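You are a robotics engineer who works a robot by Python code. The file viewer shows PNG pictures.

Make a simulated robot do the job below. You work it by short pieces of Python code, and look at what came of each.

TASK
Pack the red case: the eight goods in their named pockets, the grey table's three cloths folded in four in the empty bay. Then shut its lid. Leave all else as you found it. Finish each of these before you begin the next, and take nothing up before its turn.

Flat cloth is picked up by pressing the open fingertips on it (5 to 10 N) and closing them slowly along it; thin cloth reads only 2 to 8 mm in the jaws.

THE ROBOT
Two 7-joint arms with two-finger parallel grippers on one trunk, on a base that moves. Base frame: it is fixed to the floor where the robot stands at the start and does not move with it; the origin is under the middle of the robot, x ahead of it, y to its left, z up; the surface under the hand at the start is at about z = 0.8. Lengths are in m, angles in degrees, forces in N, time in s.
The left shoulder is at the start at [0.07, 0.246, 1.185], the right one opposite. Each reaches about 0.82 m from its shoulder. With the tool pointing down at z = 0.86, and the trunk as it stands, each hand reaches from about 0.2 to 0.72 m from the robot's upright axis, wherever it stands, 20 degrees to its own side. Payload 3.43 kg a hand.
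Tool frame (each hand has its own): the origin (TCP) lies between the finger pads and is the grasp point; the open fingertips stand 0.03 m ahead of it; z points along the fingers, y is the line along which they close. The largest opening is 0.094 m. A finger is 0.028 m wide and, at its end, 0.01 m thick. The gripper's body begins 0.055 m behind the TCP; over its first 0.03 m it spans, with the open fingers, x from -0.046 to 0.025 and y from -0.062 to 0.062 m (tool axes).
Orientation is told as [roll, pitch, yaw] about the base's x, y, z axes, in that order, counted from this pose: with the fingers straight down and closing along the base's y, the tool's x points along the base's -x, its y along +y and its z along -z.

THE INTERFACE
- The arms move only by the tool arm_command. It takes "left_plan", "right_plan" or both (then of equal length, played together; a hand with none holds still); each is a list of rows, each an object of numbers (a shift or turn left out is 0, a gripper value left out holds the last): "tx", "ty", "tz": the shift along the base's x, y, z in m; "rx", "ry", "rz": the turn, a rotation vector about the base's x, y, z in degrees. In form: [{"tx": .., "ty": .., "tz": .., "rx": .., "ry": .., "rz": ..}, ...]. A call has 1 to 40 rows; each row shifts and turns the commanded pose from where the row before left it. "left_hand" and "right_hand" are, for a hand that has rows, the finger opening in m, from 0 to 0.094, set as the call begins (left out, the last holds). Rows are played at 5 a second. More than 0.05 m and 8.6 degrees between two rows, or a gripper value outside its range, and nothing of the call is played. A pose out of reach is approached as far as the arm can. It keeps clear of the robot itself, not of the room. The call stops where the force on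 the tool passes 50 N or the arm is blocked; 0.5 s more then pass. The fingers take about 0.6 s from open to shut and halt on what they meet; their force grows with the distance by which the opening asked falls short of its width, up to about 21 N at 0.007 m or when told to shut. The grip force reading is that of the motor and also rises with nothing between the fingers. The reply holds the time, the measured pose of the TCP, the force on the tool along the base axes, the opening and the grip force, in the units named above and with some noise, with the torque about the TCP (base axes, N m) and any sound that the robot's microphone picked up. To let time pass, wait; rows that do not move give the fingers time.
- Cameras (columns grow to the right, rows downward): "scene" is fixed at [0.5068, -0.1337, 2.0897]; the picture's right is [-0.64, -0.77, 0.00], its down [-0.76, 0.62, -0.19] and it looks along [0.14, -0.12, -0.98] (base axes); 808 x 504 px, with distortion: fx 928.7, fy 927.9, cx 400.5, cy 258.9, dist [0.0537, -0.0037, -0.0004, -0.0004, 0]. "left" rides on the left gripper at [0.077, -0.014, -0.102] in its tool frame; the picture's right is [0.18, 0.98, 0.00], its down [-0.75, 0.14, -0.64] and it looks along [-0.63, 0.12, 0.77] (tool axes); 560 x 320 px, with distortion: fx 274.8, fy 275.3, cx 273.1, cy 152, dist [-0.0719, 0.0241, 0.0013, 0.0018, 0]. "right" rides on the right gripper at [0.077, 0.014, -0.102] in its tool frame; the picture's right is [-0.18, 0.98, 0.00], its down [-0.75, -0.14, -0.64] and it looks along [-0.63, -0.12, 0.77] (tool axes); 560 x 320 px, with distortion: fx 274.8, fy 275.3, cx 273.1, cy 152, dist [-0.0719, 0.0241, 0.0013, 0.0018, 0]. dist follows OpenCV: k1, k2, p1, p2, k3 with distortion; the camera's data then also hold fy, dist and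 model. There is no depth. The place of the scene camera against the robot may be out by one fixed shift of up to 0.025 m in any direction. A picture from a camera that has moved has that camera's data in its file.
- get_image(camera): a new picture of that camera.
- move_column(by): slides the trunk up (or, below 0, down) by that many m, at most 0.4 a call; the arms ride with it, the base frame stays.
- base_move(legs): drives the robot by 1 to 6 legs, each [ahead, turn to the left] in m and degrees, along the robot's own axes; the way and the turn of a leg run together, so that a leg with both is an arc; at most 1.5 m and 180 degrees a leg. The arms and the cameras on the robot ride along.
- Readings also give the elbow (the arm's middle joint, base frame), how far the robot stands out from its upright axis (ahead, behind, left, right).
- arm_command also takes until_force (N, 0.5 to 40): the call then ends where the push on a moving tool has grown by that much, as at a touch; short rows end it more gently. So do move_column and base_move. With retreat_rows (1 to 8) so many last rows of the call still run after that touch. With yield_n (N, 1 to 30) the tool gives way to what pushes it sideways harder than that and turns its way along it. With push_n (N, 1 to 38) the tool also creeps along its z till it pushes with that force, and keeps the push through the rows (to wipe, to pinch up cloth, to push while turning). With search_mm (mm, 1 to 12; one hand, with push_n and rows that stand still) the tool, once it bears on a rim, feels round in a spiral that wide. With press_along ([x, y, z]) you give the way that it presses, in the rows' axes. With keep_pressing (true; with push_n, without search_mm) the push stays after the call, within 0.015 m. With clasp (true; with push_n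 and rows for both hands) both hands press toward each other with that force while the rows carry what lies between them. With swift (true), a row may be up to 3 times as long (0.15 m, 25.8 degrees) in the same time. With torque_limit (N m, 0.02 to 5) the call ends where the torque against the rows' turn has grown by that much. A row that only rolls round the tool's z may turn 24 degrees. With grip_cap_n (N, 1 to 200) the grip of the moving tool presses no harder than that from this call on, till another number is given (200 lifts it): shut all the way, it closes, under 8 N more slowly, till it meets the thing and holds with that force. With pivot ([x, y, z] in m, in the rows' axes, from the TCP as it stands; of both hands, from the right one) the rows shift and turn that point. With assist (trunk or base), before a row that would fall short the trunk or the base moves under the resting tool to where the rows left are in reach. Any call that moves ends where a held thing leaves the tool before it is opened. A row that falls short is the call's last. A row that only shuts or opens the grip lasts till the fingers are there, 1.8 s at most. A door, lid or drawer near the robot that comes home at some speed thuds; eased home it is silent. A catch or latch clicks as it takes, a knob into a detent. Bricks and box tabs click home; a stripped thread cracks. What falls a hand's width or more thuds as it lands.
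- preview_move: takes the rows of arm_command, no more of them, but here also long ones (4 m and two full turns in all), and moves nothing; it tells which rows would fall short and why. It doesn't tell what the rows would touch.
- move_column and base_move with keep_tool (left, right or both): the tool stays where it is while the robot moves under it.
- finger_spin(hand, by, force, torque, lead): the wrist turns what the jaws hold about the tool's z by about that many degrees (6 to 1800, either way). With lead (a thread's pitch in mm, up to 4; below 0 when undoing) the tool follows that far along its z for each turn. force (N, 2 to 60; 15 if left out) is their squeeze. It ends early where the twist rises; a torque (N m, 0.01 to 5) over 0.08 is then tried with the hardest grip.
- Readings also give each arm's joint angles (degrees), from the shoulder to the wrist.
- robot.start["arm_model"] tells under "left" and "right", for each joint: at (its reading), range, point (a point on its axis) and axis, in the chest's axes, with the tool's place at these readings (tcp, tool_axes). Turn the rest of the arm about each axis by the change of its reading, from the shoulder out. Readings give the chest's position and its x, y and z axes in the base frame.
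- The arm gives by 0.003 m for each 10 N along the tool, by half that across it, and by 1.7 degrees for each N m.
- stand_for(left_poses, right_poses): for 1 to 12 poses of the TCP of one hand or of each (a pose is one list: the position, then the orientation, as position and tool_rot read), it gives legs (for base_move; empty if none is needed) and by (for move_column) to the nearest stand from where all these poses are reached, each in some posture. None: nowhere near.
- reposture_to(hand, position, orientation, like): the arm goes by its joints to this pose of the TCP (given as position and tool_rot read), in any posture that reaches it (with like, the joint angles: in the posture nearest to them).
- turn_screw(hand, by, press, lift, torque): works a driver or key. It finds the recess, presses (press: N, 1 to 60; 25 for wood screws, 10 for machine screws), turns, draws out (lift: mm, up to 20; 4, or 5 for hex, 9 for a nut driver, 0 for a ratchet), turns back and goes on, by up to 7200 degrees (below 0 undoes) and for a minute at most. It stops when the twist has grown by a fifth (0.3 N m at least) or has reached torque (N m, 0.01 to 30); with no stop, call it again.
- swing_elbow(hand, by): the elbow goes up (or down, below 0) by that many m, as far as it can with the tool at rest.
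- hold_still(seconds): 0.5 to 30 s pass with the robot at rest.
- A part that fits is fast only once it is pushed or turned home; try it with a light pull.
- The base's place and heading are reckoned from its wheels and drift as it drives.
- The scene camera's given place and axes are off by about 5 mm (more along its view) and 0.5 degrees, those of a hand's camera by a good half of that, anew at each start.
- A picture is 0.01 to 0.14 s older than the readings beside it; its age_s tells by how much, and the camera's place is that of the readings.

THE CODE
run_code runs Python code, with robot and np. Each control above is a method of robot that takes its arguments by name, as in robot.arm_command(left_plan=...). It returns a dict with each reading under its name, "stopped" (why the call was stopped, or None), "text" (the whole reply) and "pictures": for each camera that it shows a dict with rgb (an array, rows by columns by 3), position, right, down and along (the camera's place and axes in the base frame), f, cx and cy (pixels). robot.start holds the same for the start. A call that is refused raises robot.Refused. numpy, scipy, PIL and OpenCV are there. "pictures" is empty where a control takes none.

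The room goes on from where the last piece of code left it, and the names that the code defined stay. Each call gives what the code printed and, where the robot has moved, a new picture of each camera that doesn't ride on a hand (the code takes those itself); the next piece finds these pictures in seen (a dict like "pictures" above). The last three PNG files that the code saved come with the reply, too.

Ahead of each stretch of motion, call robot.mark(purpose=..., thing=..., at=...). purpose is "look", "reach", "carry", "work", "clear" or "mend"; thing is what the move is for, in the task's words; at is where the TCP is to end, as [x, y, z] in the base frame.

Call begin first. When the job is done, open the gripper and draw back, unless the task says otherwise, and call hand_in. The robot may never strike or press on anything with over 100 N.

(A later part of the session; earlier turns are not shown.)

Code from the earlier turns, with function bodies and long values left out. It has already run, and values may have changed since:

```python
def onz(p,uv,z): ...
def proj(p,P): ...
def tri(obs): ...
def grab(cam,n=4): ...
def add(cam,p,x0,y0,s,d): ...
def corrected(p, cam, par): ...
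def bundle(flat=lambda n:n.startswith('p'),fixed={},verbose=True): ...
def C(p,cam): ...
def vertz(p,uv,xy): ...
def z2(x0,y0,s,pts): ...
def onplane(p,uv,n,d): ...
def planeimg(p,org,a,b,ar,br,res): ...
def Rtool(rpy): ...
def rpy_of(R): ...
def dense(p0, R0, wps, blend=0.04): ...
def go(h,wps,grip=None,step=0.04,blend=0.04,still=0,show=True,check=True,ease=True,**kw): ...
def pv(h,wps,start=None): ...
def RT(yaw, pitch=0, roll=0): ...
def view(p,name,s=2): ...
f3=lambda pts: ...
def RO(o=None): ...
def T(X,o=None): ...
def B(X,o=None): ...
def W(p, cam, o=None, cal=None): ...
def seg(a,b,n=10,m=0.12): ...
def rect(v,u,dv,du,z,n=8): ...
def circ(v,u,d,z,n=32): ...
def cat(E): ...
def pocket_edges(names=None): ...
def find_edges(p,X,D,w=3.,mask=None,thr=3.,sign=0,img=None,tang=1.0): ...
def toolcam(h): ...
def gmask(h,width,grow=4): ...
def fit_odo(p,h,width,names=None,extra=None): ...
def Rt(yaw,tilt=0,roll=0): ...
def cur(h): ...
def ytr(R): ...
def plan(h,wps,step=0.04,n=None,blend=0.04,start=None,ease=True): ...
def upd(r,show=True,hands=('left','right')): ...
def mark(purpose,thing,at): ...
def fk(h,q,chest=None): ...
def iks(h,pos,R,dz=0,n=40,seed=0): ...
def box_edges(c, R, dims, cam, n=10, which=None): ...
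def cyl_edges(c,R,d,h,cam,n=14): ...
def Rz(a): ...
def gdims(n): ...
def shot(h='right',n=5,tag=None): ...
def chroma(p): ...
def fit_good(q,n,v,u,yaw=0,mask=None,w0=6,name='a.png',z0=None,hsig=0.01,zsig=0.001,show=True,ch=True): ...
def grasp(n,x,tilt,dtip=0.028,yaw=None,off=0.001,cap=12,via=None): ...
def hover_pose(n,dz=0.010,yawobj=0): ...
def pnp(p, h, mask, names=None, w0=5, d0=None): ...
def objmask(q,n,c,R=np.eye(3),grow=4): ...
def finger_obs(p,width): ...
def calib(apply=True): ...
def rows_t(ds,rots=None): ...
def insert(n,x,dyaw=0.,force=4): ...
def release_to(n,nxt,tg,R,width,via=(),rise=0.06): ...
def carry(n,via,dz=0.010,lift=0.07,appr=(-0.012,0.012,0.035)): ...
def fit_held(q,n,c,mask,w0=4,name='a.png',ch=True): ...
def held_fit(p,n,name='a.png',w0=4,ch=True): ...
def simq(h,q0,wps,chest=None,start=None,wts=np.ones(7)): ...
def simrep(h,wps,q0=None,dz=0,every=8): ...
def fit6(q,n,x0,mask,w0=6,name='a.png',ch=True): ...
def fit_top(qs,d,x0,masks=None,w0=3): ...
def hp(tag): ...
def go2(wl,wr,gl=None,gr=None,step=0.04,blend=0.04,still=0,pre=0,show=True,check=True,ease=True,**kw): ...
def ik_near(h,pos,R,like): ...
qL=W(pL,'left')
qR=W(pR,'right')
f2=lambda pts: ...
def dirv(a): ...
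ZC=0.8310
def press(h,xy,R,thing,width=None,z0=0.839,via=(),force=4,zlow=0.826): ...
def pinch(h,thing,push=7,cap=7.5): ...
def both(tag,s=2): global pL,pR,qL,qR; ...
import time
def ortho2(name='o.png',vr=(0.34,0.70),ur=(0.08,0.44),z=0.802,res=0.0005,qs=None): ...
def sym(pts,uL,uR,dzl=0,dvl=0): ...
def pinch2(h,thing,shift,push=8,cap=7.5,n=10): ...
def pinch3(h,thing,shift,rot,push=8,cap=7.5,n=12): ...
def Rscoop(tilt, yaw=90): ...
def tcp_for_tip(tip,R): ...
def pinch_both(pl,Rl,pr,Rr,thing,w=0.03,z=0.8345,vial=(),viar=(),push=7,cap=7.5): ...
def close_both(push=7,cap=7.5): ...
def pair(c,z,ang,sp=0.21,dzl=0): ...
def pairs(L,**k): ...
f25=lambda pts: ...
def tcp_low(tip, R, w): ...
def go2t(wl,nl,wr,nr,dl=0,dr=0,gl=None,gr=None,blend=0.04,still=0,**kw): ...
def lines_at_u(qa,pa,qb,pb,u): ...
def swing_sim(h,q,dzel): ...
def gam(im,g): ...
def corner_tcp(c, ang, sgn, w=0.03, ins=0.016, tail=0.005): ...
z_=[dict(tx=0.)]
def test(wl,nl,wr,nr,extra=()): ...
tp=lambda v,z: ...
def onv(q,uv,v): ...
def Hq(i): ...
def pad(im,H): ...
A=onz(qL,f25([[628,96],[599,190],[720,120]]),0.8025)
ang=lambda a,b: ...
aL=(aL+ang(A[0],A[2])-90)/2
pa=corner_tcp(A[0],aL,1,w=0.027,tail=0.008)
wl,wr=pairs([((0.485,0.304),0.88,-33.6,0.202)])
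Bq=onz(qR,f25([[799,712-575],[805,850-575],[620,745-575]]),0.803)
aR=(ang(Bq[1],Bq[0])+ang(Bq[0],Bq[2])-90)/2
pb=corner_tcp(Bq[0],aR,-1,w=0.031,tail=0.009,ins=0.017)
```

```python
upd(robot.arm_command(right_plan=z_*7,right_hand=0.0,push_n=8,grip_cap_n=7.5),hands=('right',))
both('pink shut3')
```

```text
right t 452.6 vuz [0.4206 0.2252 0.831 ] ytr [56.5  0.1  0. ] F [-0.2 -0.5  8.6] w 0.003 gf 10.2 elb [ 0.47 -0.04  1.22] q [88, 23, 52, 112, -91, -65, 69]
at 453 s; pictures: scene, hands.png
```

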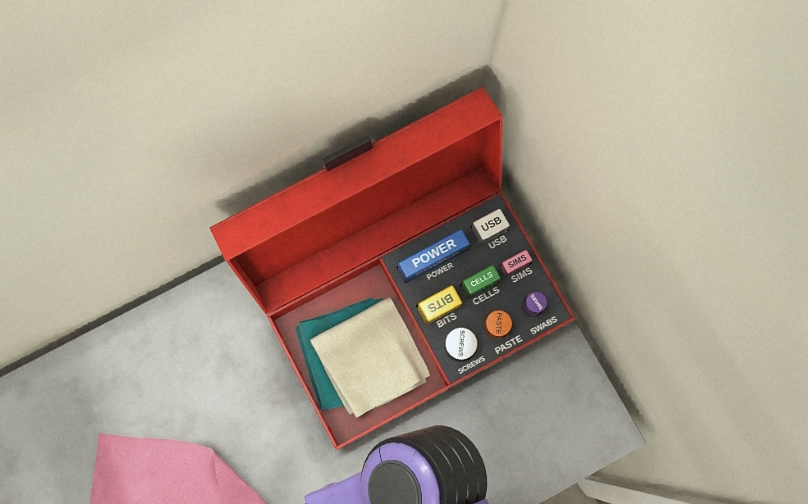

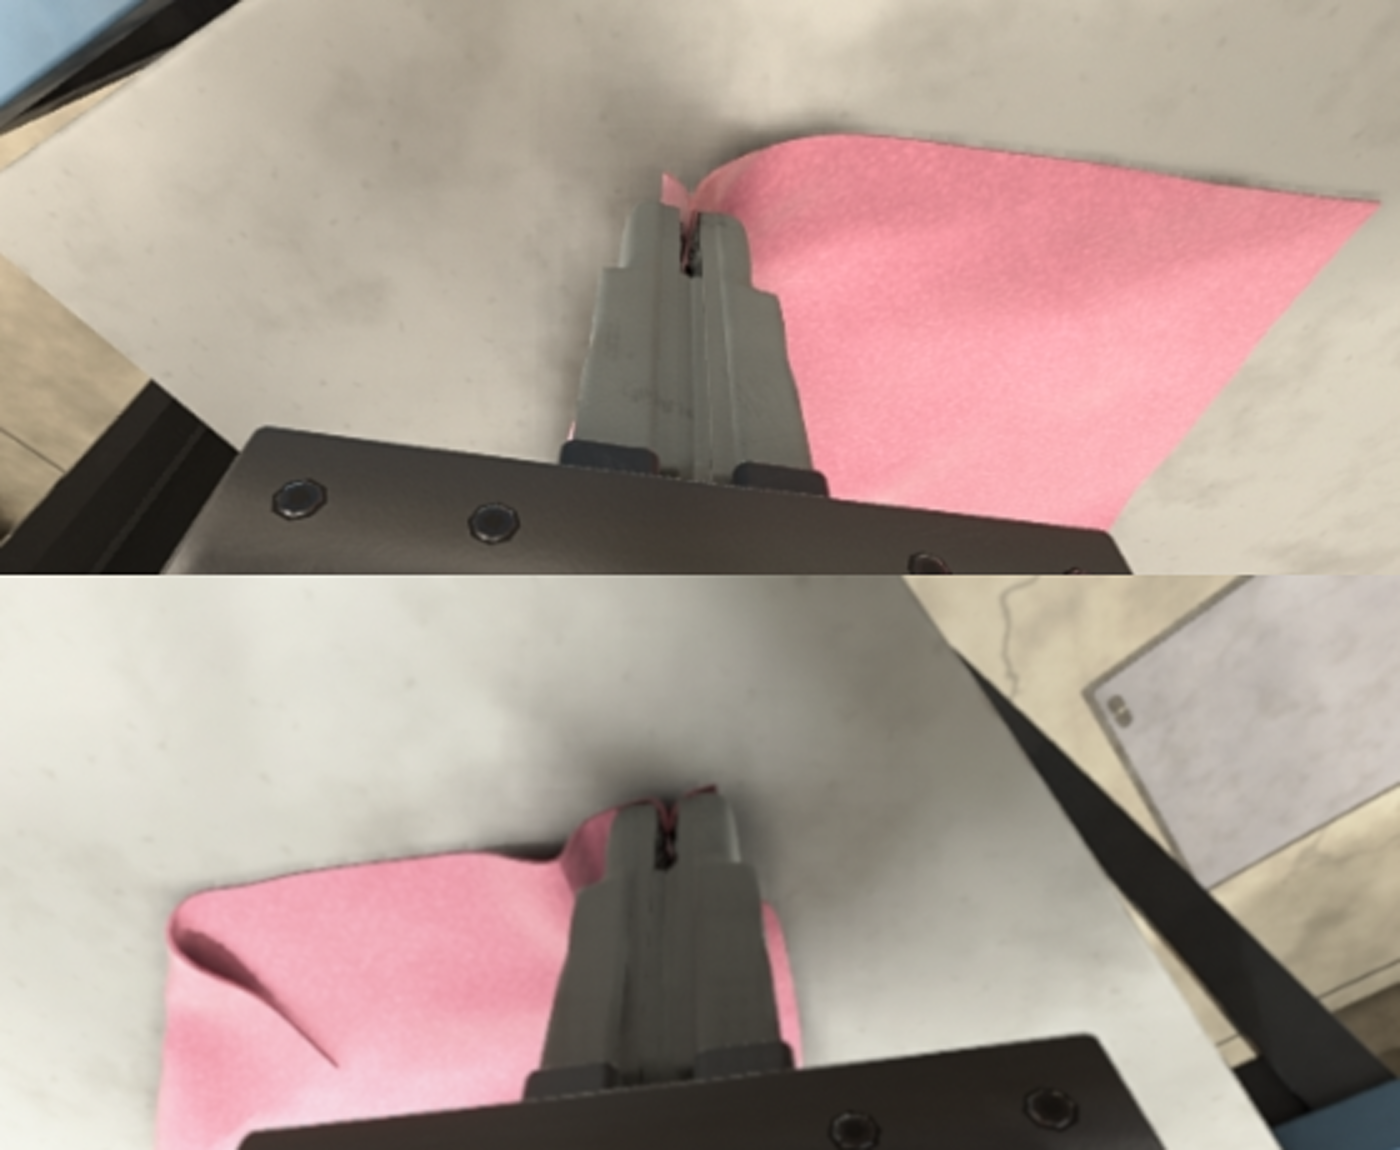

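```python
vc=0.447
wl,wr=pairs([((0.487,0.303),0.89,-35,0.201),((0.505,0.295),0.98,-28,0.201),((0.515,0.27),1.06,-8,0.201),((0.505,0.22),1.085,25,0.202),((0.478,0.16),1.085,60,0.202),((vc,0.11),1.078,90,0.202)])
simrep('left',wl,every=12); simrep('right',wr,every=12)
mark('carry','pink cloth',wr[-1][0])
go2(wl,wr,gr=0.0,grip_cap_n=200,step=0.028,still=3)
time.sleep(1.0)
both('pink hang')
```

```text
[ 93.  18.  55.  86. -66. -66. -54.] [0.35 0.6  1.24]
[109.  20.  59.  93. -50. -78. -40.] [0.33 0.6  1.32]
[122.  19.  57. 101. -40. -78. -11.] [0.31 0.59 1.38]
[132.  13.  56. 109. -33. -71.  18.] [0.3  0.56 1.42]
[141.  -0.  58. 111. -25. -63.  46.] [0.28 0.49 1.46]
[148. -15.  63. 106. -13. -58.  71.] [0.26 0.41 1.47]
[149. -22.  67. 100. -11. -60.  88.] [0.25 0.37 1.46]
min elbow u [0.244 0.372 1.464]
[ 88.  23.  52. 112. -91. -65.  69.] [ 0.47 -0.04  1.22]
[107.  35.  60. 122. -67. -77.  55.] [ 0.46 -0.1   1.3 ]
[114.  47.  67. 120. -51. -93.  21.] [ 0.42 -0.15  1.32]
[ 111.   52.   71.  115.  -48. -100.  -11.] [ 0.41 -0.18  1.31]
[ 107.   55.   76.  113.  -48. -104.  -38.] [ 0.41 -0.19  1.29]
[ 104.   56.   79.  114.  -49. -106.  -63.] [ 0.41 -0.19  1.28]
[ 102.   57.   81.  116.  -50. -107.  -75.] [ 0.41 -0.19  1.28]
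min elbow u [ 0.407 -0.194  1.275]
left t 460.3 vuz [0.3464 0.1106 1.0777] ytr [-0.1 -0.1 -0.1] F [-0.5  0.5 -0.2] w 0.0026 gf 21.1 elb [0.31 0.41 1.41] q [131, -16, 74, 100, -31, -72, 108]
right t 460.3 vuz [0.5486 0.109  1.0742] ytr [179.9  -0.3   0.1] F [-0.9 -0.1 -1.4] w 0.0026 gf 10.1 elb [ 0.41 -0.2   1.27] q [102, 58, 81, 117, -51, -107, -76]
at 461 s; pictures: scene, hands.png
```

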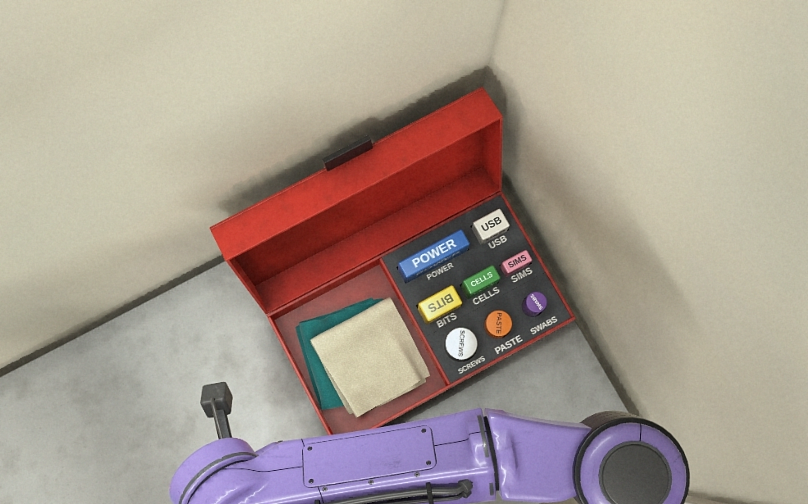

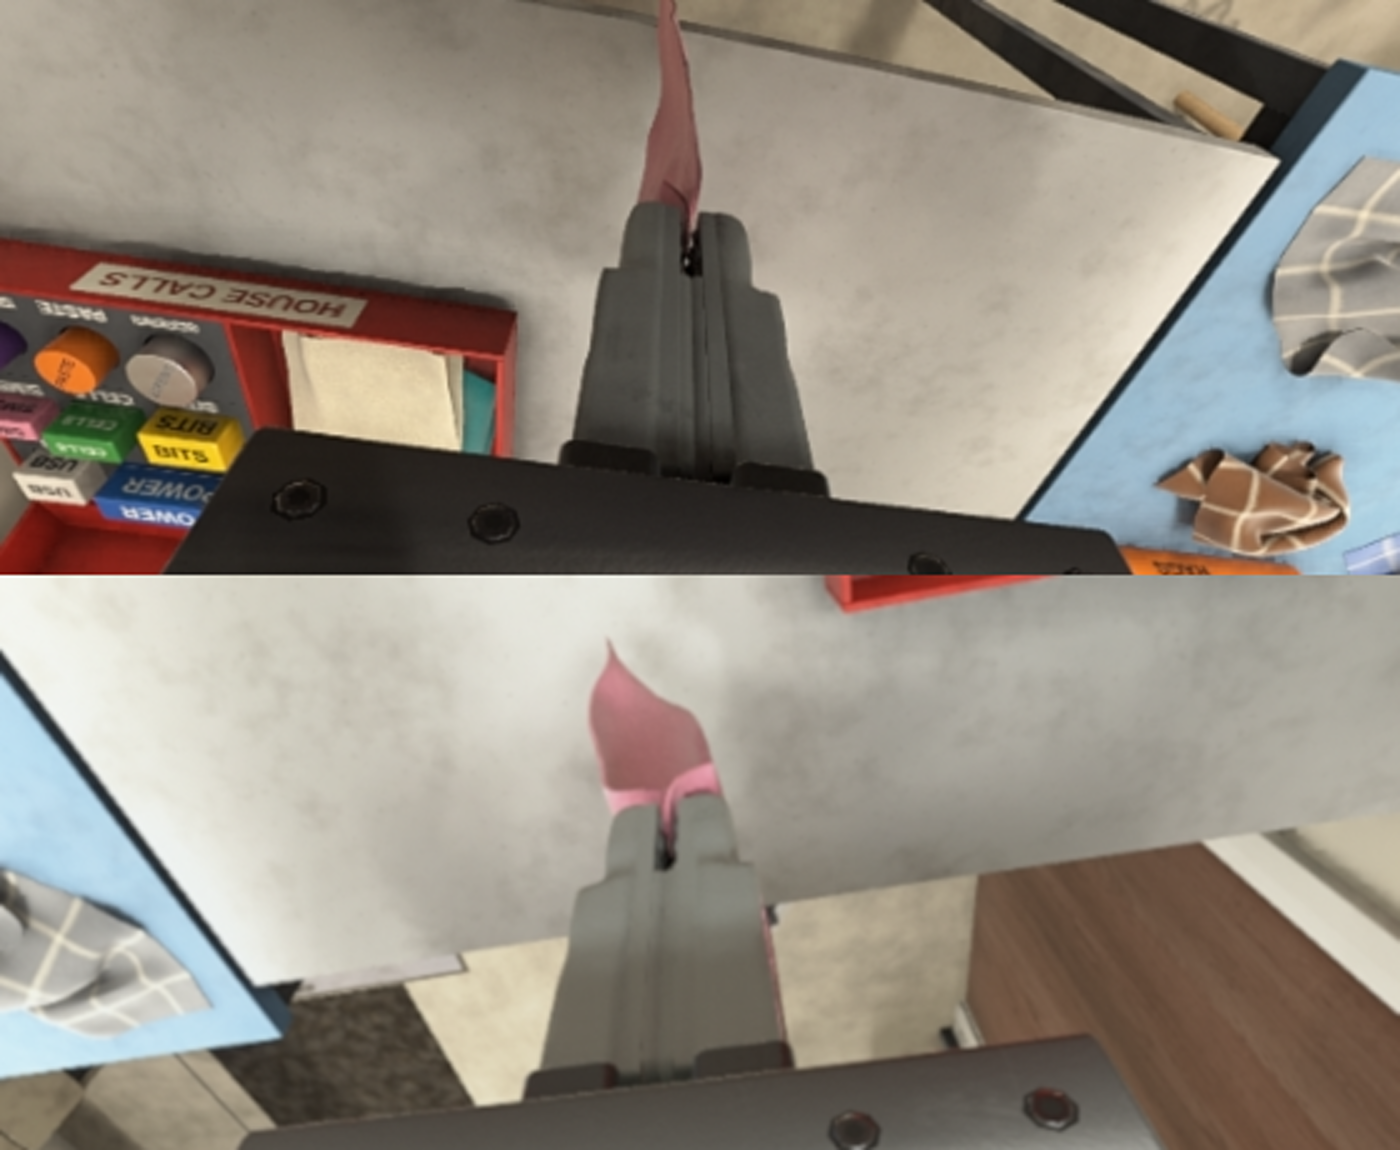

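```python
wl,wr=pairs([((vc+0.003,0.105),1.078,90,0.211,-0.008)])
mark('work','pink cloth',wr[-1][0])
go2(wl,wr,step=0.004,still=3)
time.sleep(0.6)
both('pink hang2')
print(onz(qR,f25([[609,638-575]]),0.84))
```

```text
left t 462.6 vuz [0.3447 0.1044 1.0704] ytr [-0.1 -0.1 -0.1] F [ 0.5  0.6 -0.1] w 0.0026 gf 20.9 elb [0.32 0.41 1.4 ] q [127, -17, 75, 99, -34, -74, 110]
right t 462.6 vuz [0.5552 0.105  1.0779] ytr [179.8   0.2  -0.2] F [-1.3 -0.2 -1. ] w 0.0026 gf 10.4 elb [ 0.41 -0.2   1.27] q [102, 58, 81, 115, -49, -107, -77]
[[0.5529 0.141  0.84  ]]
at 463 s; pictures: scene, hands.png
```

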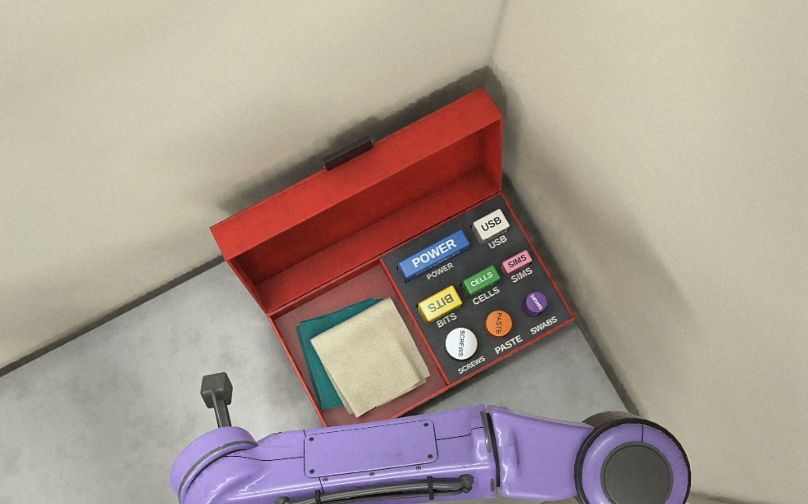

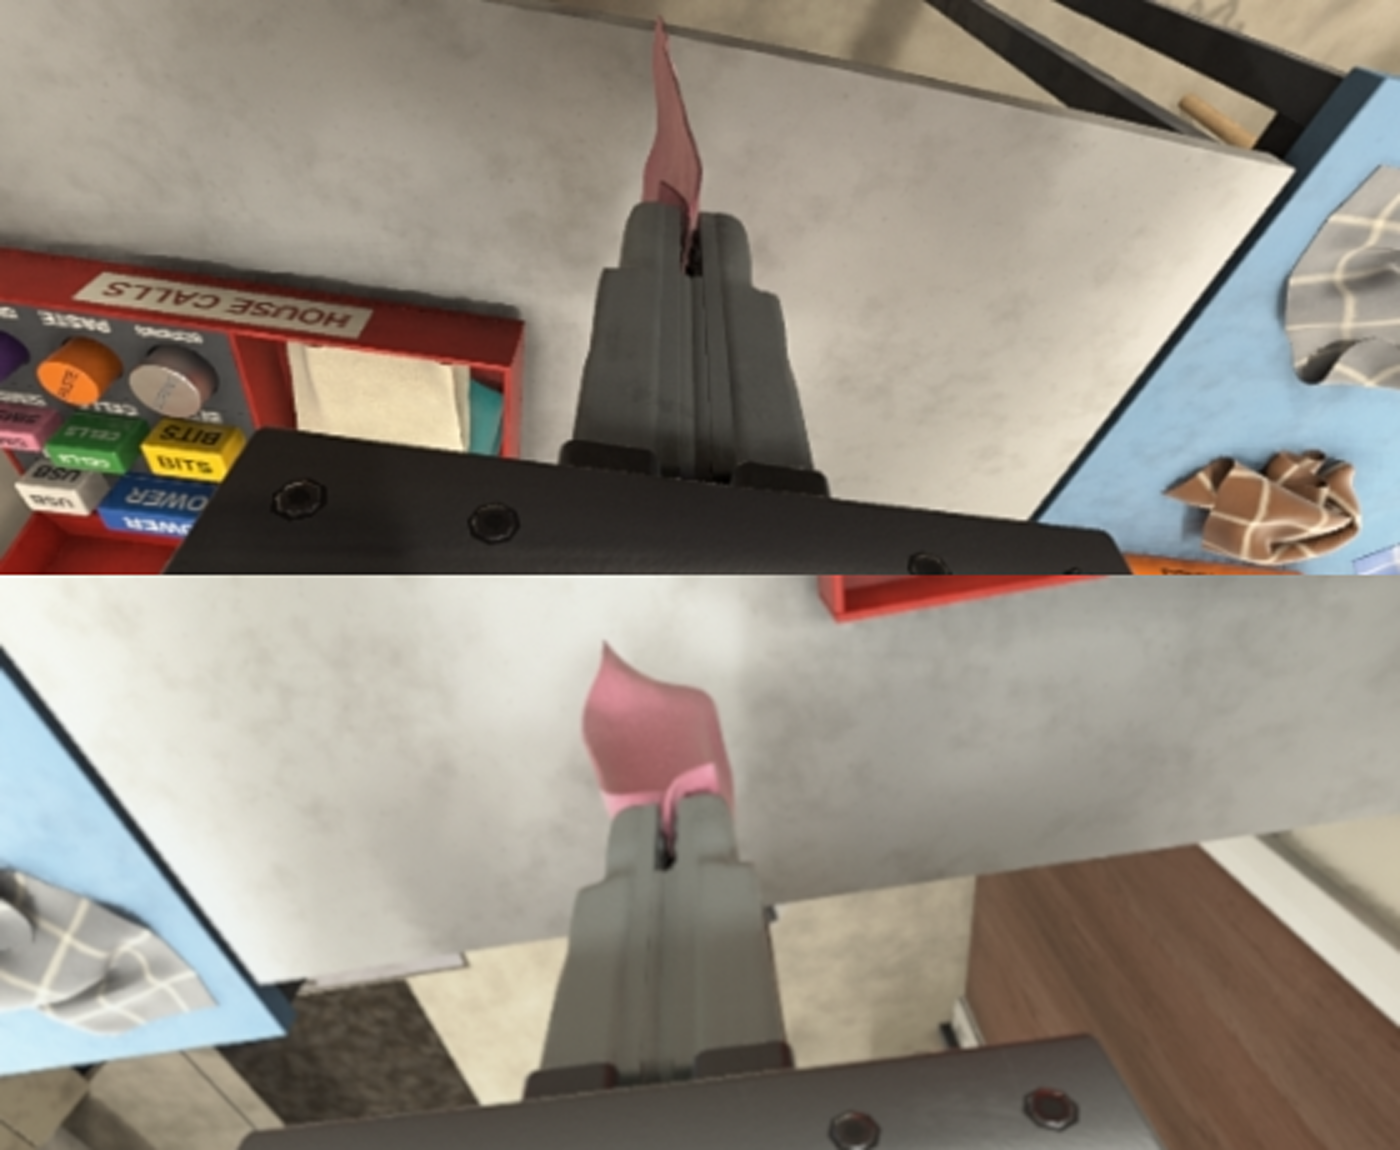

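```python
def pp(u,z,tl=-15,vl=0.3445,vr=0.557,dzl=-0.008):
    R=Rt(180,tl)
    return ([vl,u,z+dzl],Rt(0)),(tcp_for_tip([vr,u,z-0.03],R),R)
def pps(L,**k):
    P=[pp(*a,**k) for a in L]; return [p[0] for p in P],[p[1] for p in P]
wl,wr=pps([(0.10,1.074)])
mark('work','pink cloth',wr[-1][0])
go2(wl,wr,step=0.004,still=3)
time.sleep(0.6)
both('pink hang3')
```

```text
left t 468.7 vuz [0.3458 0.0994 1.066 ] ytr [-0.1  0.1  0.3] F [ 0.6  0.4 -0.2] w 0.0026 gf 21.2 elb [0.33 0.41 1.39] q [124, -18, 76, 98, -36, -76, 113]
right t 468.7 vuz [0.5495 0.0998 1.0735] ytr [-179.6  -14.9   -0.1] F [-1.7 -0.6 -0.8] w 0.0026 gf 10.3 elb [ 0.39 -0.22  1.27] q [102, 63, 81, 127, -68, -101, -73]
at 469 s; pictures: scene, hands.png
```

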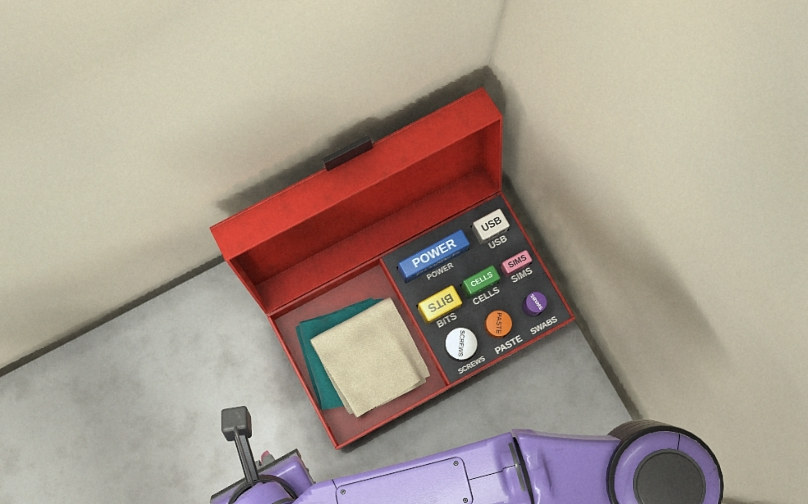

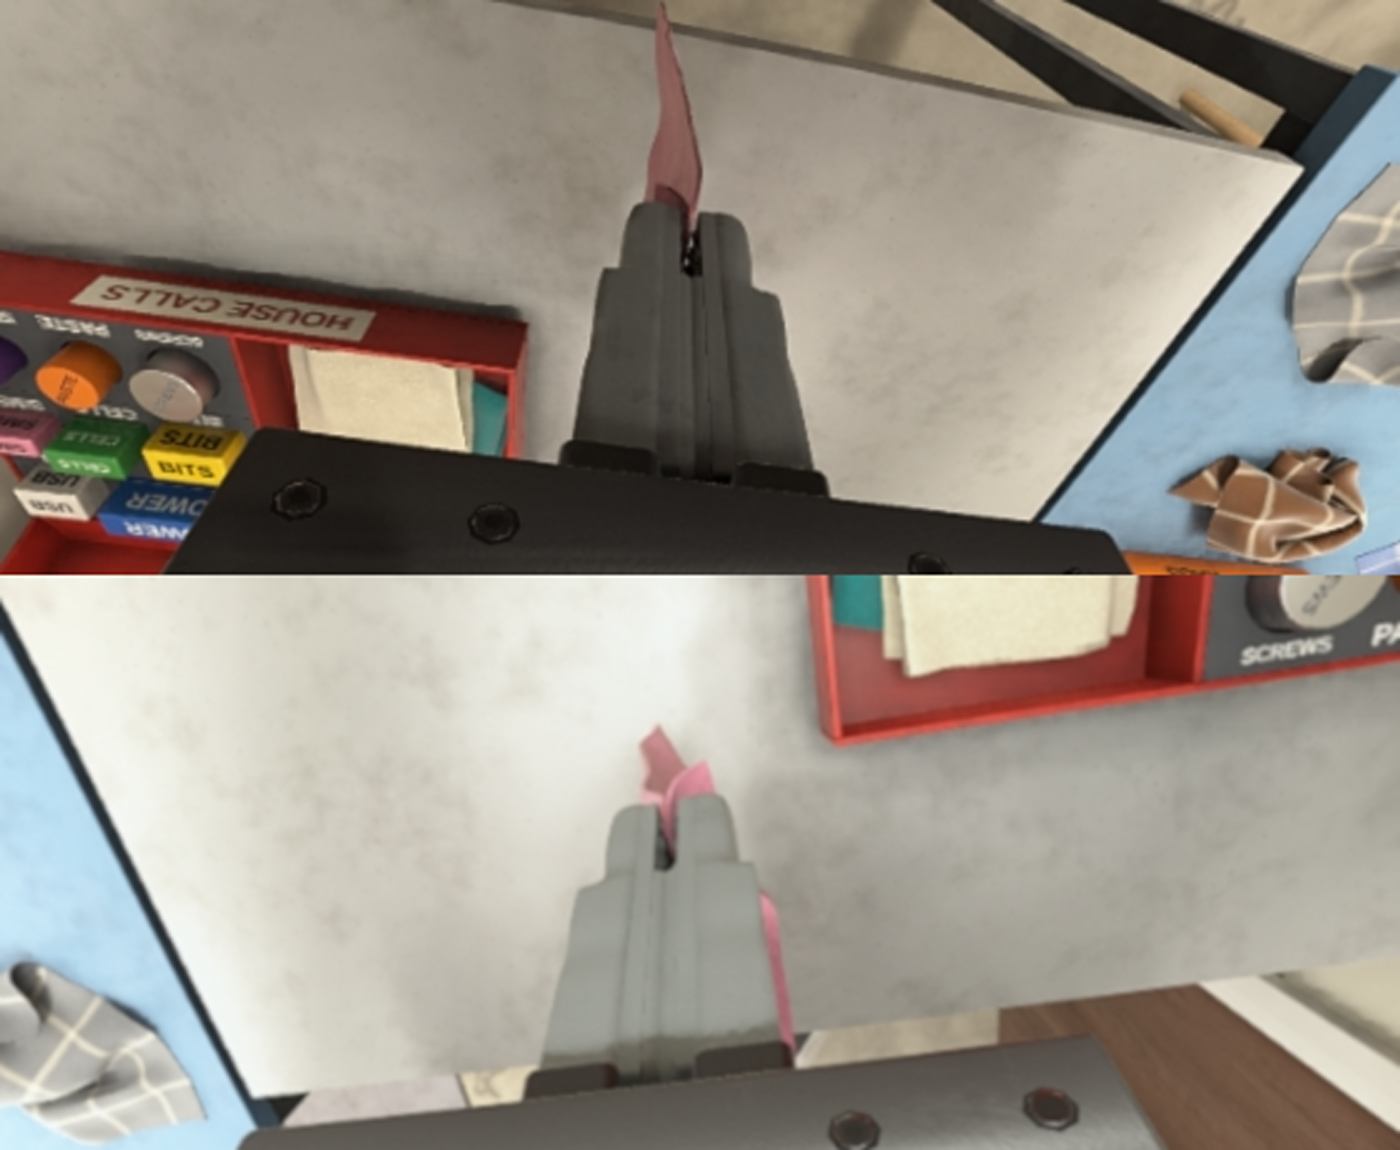

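```python
print(onz(qR,f25([[658,725-575]]),0.838),onz(qL,f25([[662,2]]),0.83))
wl,wr=pps([(0.112,1.058),(0.172,1.034),(0.237,1.002),(0.308,0.926)],vl=0.346,vr=0.558)
mark('work','pink cloth',wr[-1][0])
go2(wl,wr,step=0.013,blend=0.012,still=1)
both('pink half'); ortho2('o.png',vr=(0.29,0.62),ur=(0.10,0.40))
```

```text
[[0.5655 0.1207 0.838 ]] [[0.3344 0.0894 0.83  ]]
left t 473.9 vuz [0.3456 0.3083 0.9173] ytr [ 0.3  0.4 -0.3] F [ 1.3  0.1 -0.1] w 0.0026 gf 21.2 elb [0.35 0.54 1.35] q [115, 7, 47, 127, -78, -51, 112]
right t 473.9 vuz [0.5499 0.3077 0.9254] ytr [179.9 -15.2   0.2] F [-2.4 -0.6 -1.5] w 0.0026 gf 10.0 elb [ 0.48 -0.01  1.21] q [84, 18, 75, 95, -87, -89, -58]
at 474 s; pictures: scene, hands.png, o.png
```

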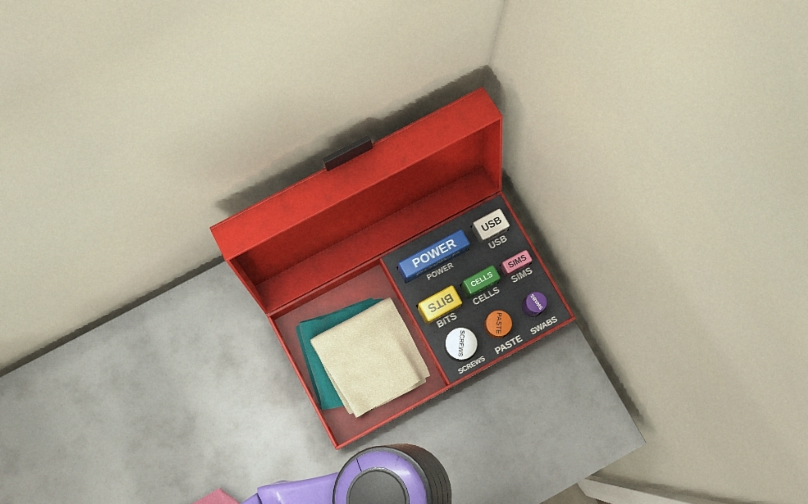

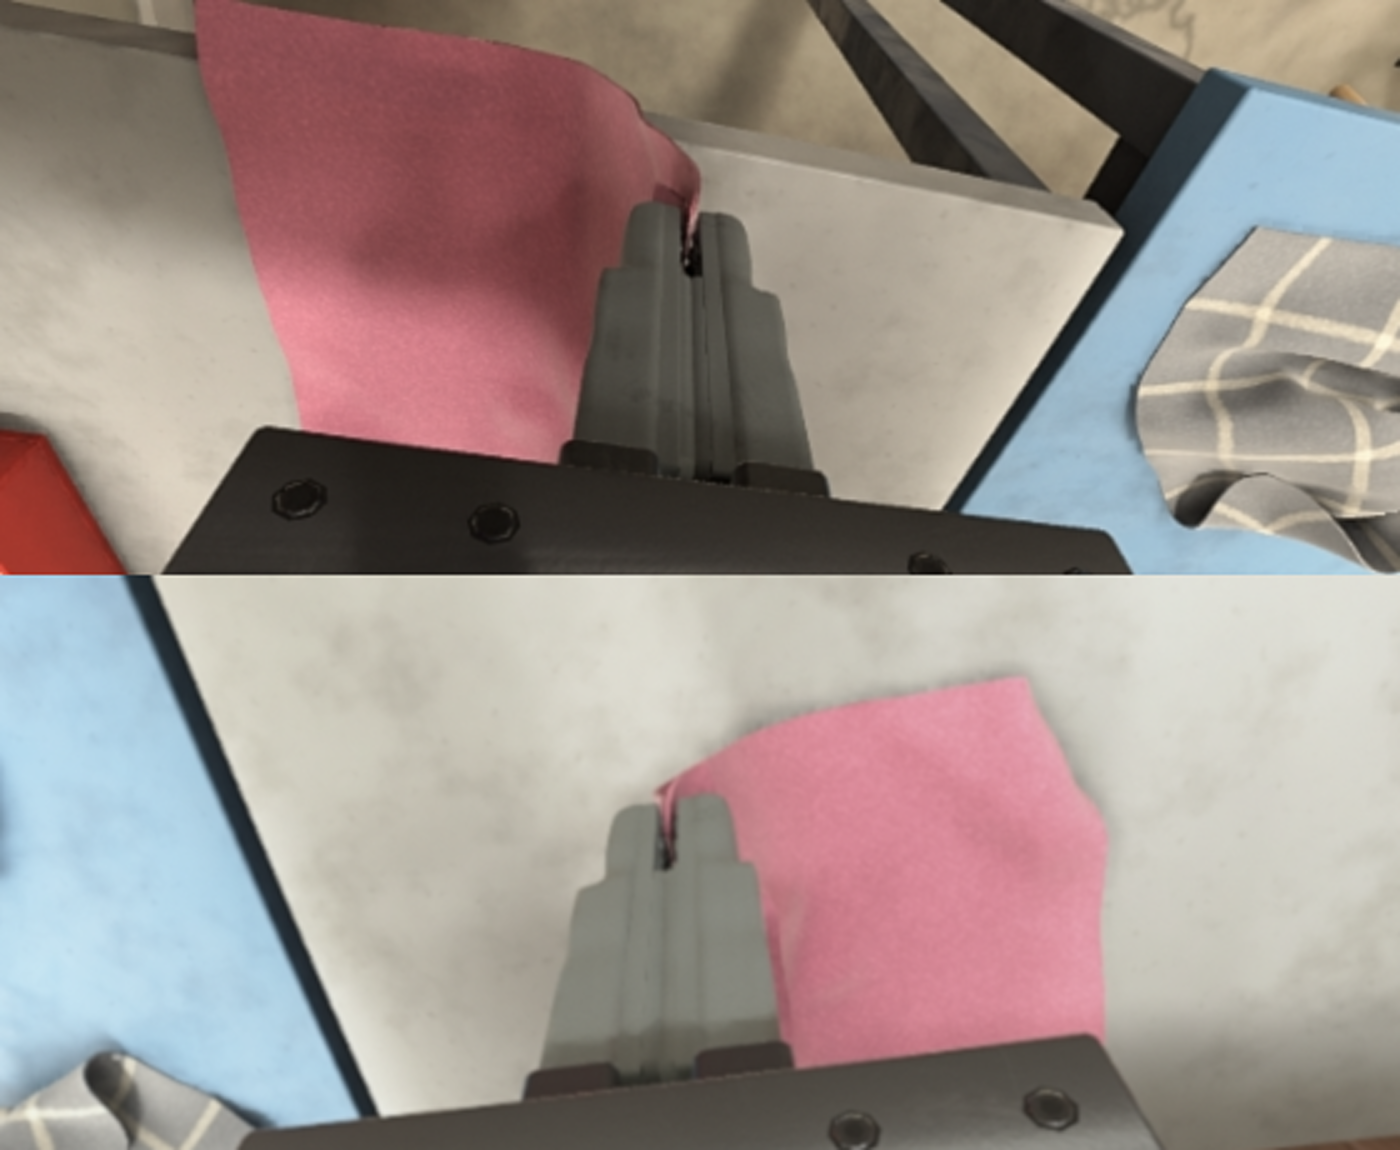

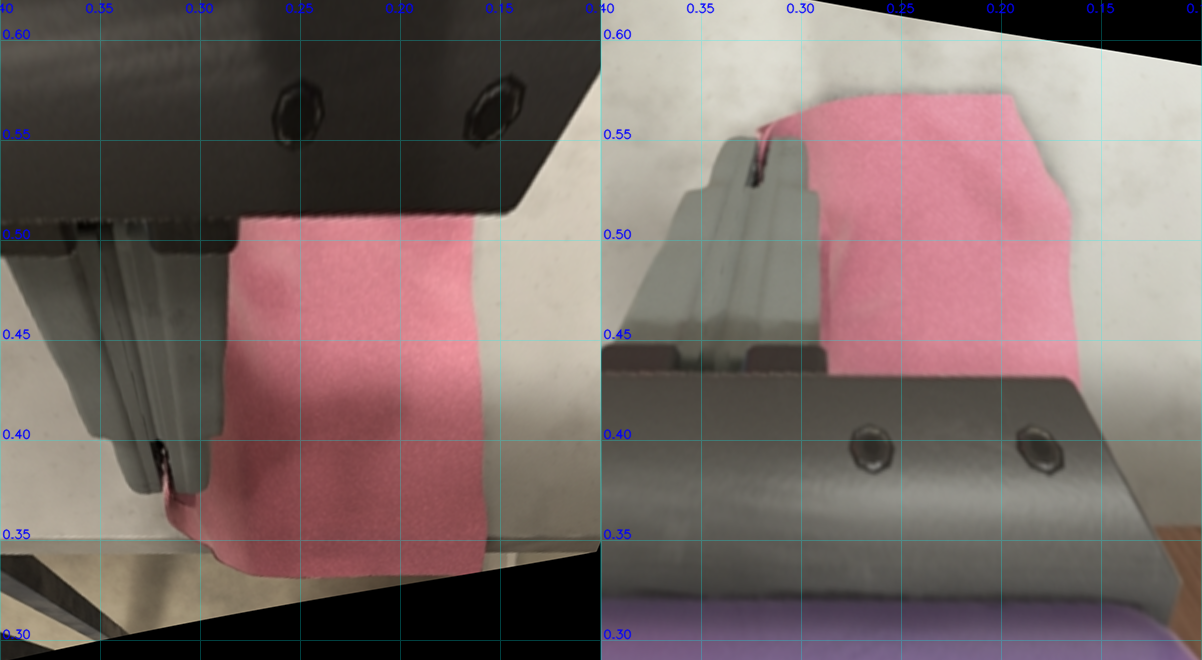

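```python
w=0.05
for us_ in (0.255,):
    Rs=Rscoop(48); tq=lambda v,z:(tcp_low([v,us_,z],Rs,w),Rs)
    ww=[([0.55,0.22,0.84],Rt(180)),([0.55,0.21,0.89],Rt(170)),([0.53,0.21,0.90],Rt(150)),([0.44,0.235,0.895],Rscoop(8,115)),([0.342,0.252,0.878],Rscoop(28,93)),tq(0.316,0.806),tq(0.324,0.772),tq(0.3445,0.773),tq(0.3455,0.805)]
    simrep('right',ww,every=10)
wl,wr=pps([(0.343,0.924)],vl=0.346,vr=0.558)
mark('mend','pink cloth',wr[-1][0])
go2(wl,wr,step=0.008,still=1)
both('pink half2'); ortho2('o.png',vr=(0.29,0.62),ur=(0.12,0.42))
```

```text
[ 84.  18.  75.  95. -87. -89. -58.] [ 0.48 -0.01  1.21]
[ 76.  31.  75.  93. -81. -82. -77.] [ 0.46 -0.08  1.17]
[ 82.  35.  74. 102. -77. -85. -50.] [ 0.46 -0.1   1.2 ]
[ 84.  34.  70. 112. -84. -83. -15.] [ 0.46 -0.09  1.2 ]
[ 84.  29.  66. 122. -95. -88.  27.] [ 0.47 -0.07  1.2 ]
[  80.   12.   58.  127. -104. -109.   79.] [0.47 0.01 1.17]
[  71.   -9.   44.  117.  -96. -139.  120.] [0.43 0.11 1.13]
[  73.   -6.   44.  116. -102. -133.  112.] [0.44 0.1  1.14]
min elbow u [ 0.46  -0.099  1.203]
left t 476.3 vuz [0.3458 0.3432 0.9165] ytr [-0.3 -0.  -0.1] F [ 1.6  0.4 -0.5] w 0.0026 gf 20.9 elb [0.34 0.57 1.35] q [116, 13, 43, 130, -80, -51, 108]
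right t 476.3 vuz [0.5501 0.343  0.9229] ytr [179.9 -15.2   0.1] F [-2.4  0.2 -0.7] w 0.0026 gf 10.2 elb [0.47 0.02 1.2 ] q [83, 11, 76, 88, -86, -90, -59]
at 476 s; pictures: scene, hands.png, o.png
```

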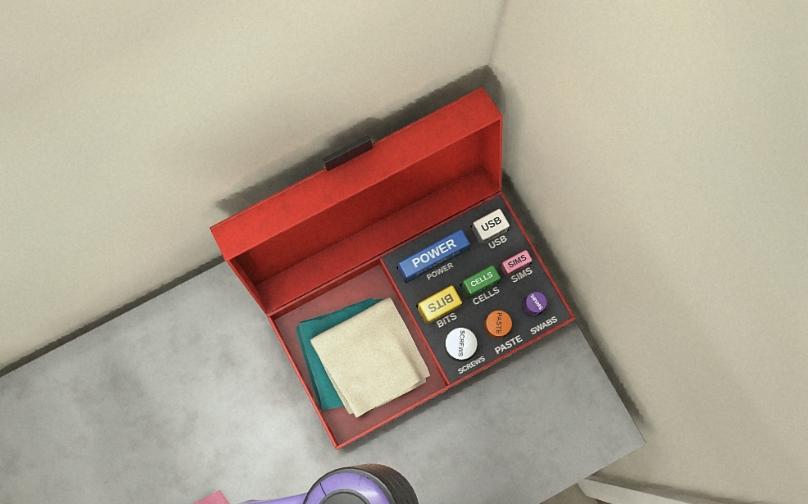

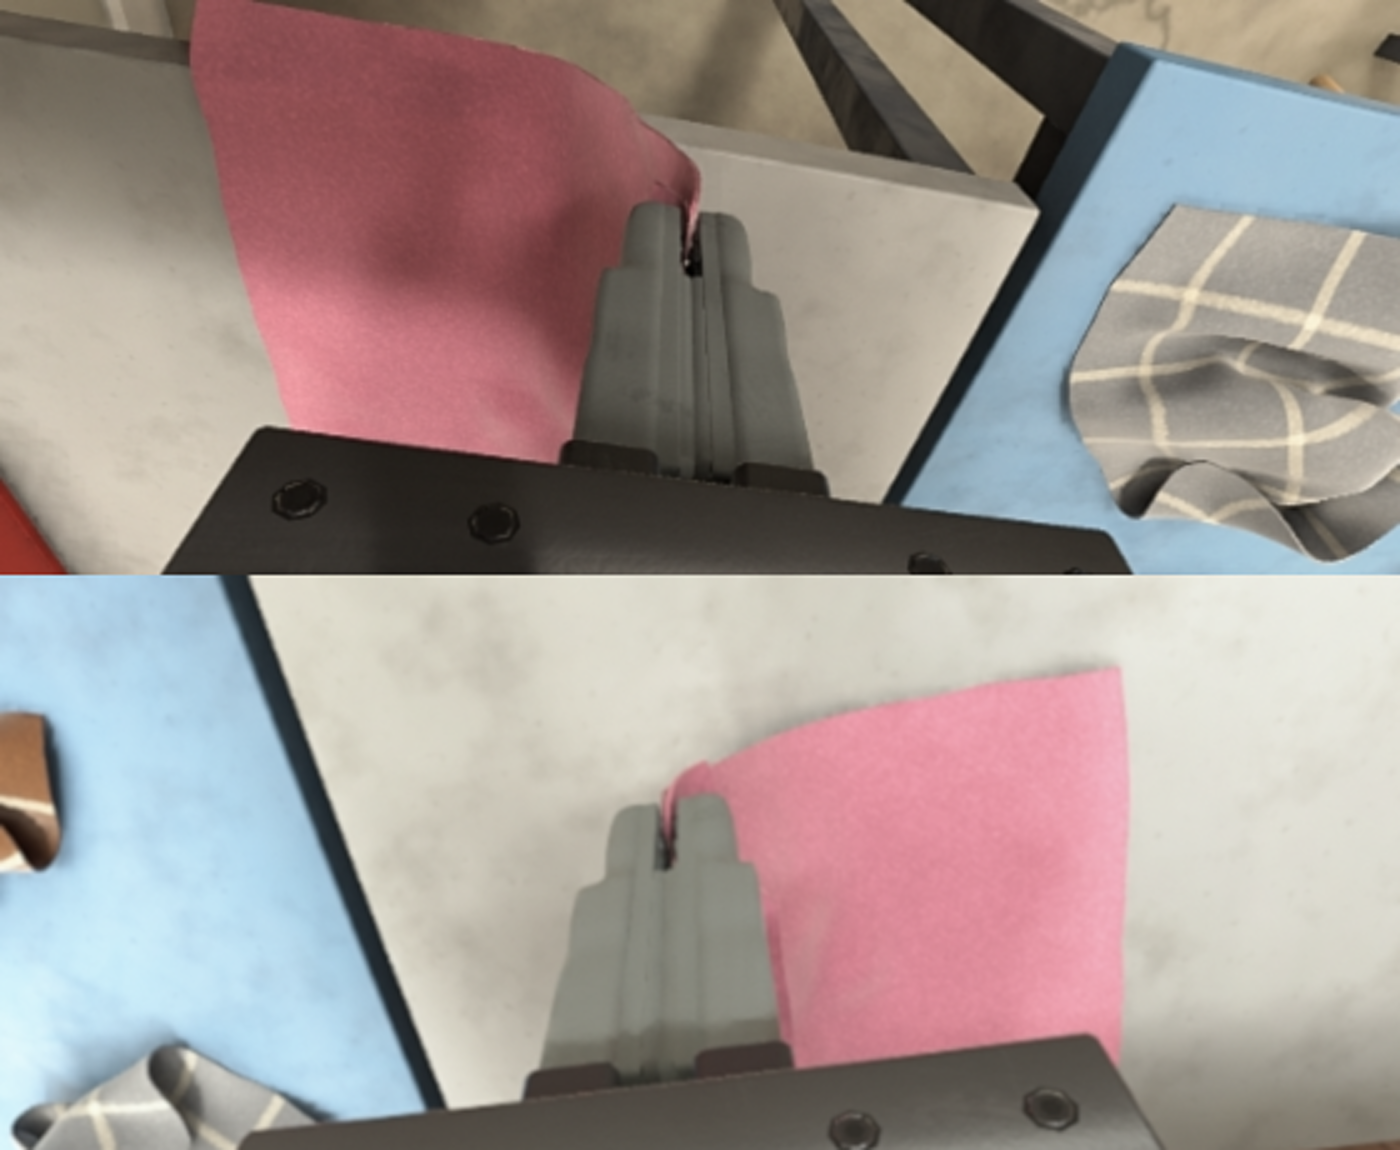

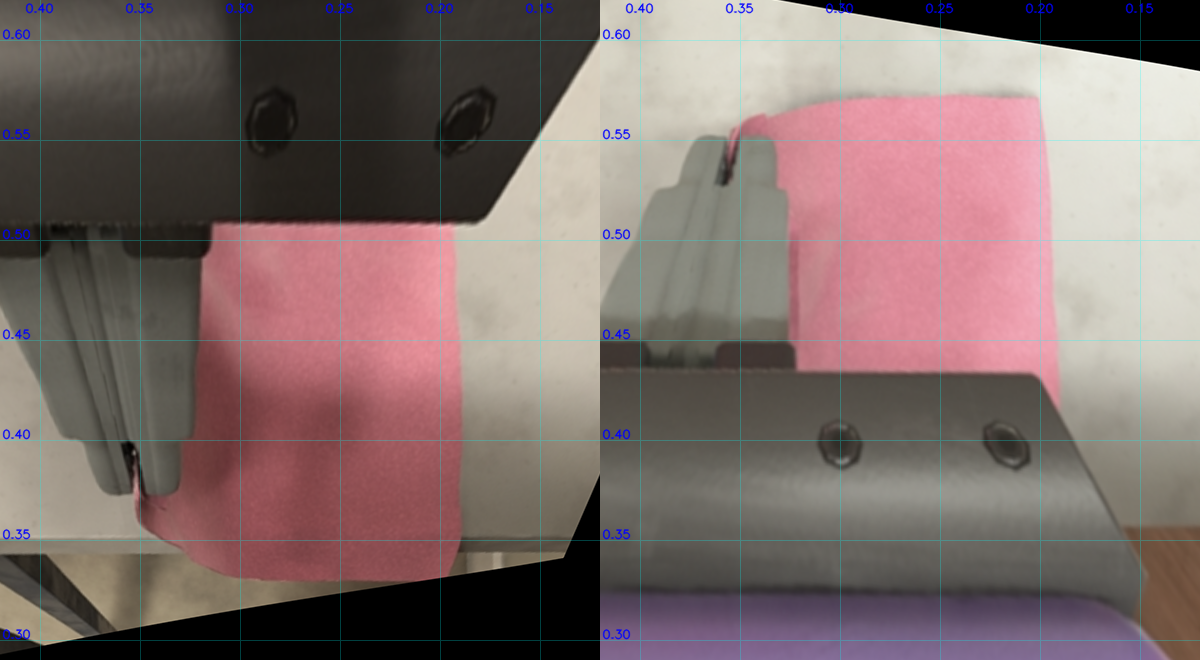

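```python
R8=Rt(180,-8)
wl=[([0.3465,0.24,0.866],Rt(0)),([0.3465,0.211,0.85],Rt(0)),([0.3465,0.220,0.8345],Rt(0))]
wr=[(tcp_for_tip([0.557,0.252,0.838],R8),R8),([0.5565,0.225,0.85],Rt(180,-2)),([0.557,0.234,0.8345],Rt(180))]
mark('work','pink cloth',wr[-1][0])
go2(wl,wr,step=0.015,blend=0.006,still=1)
both('pink folded')
```

```text
left t 479.6 vuz [0.3465 0.2195 0.8346] ytr [ 0.1 -0.1  0.2] F [0.2 0.5 0.6] w 0.0026 gf 21.3 elb [0.37 0.45 1.27] q [100, -13, 46, 106, -80, -51, 118]
right t 479.6 vuz [0.558  0.2338 0.8347] ytr [179.9   0.3  -0.2] F [-0.9 -0.4  1.1] w 0.0026 gf 10.2 elb [ 0.46 -0.06  1.16] q [74, 27, 75, 87, -81, -80, -81]
at 480 s; pictures: scene, hands.png
```

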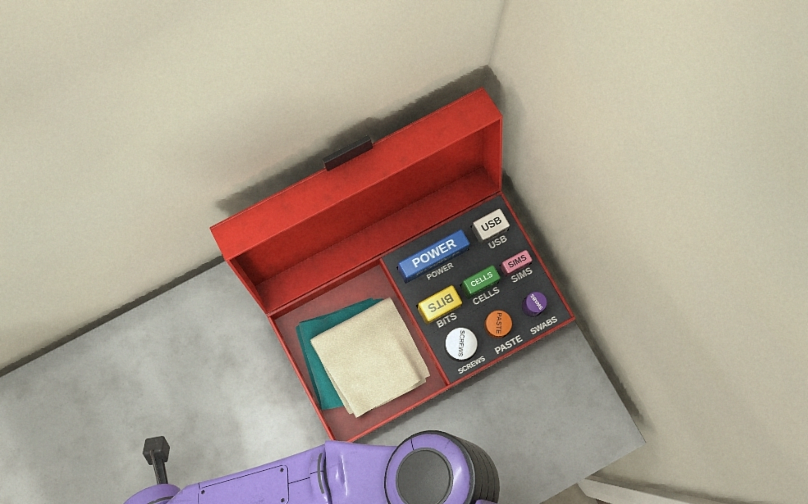

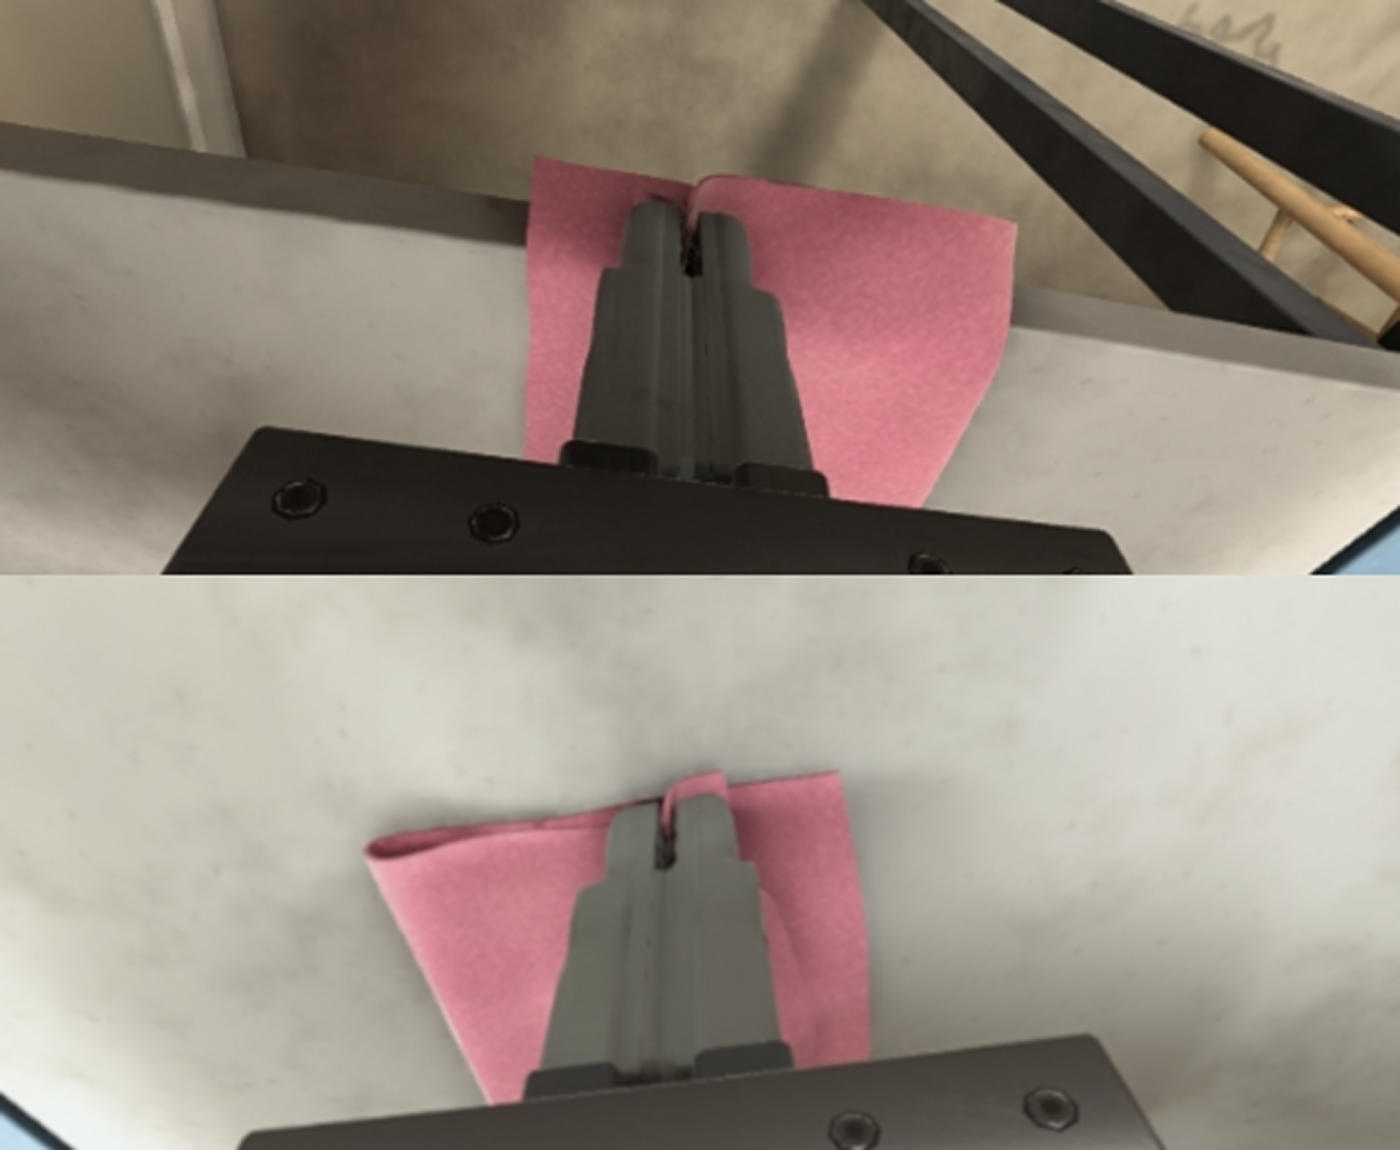

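```python
mark('clear','pink cloth',[0.558,0.23,0.835])
upd(robot.arm_command(left_plan=rows_t([(0,-0.002,0),(0,-0.002,0),(0,0,0)]),right_plan=rows_t([(0,-0.002,0.0005),(0,-0.002,0),(0,0,0)]),left_hand=0.03,right_hand=0.032))
both('pink opened'); qO=qL
ortho2('o.png',vr=(0.31,0.60),ur=(0.15,0.35),res=0.0004)
```

```text
left t 480.5 vuz [0.3467 0.2155 0.8342] ytr [ 0.1 -0.1  0.2] F [-0.3  0.1  0. ] w 0.0296 gf 0.1 elb [0.37 0.44 1.27] q [99, -13, 46, 105, -79, -51, 118]
right t 480.5 vuz [0.5579 0.2303 0.8344] ytr [-179.5    0.3   -0.2] F [-0.9  0.4 -0.9] w 0.0318 gf 0.1 elb [ 0.46 -0.06  1.16] q [74, 28, 75, 88, -82, -79, -81]
at 480 s; pictures: scene, hands.png, o.png
```

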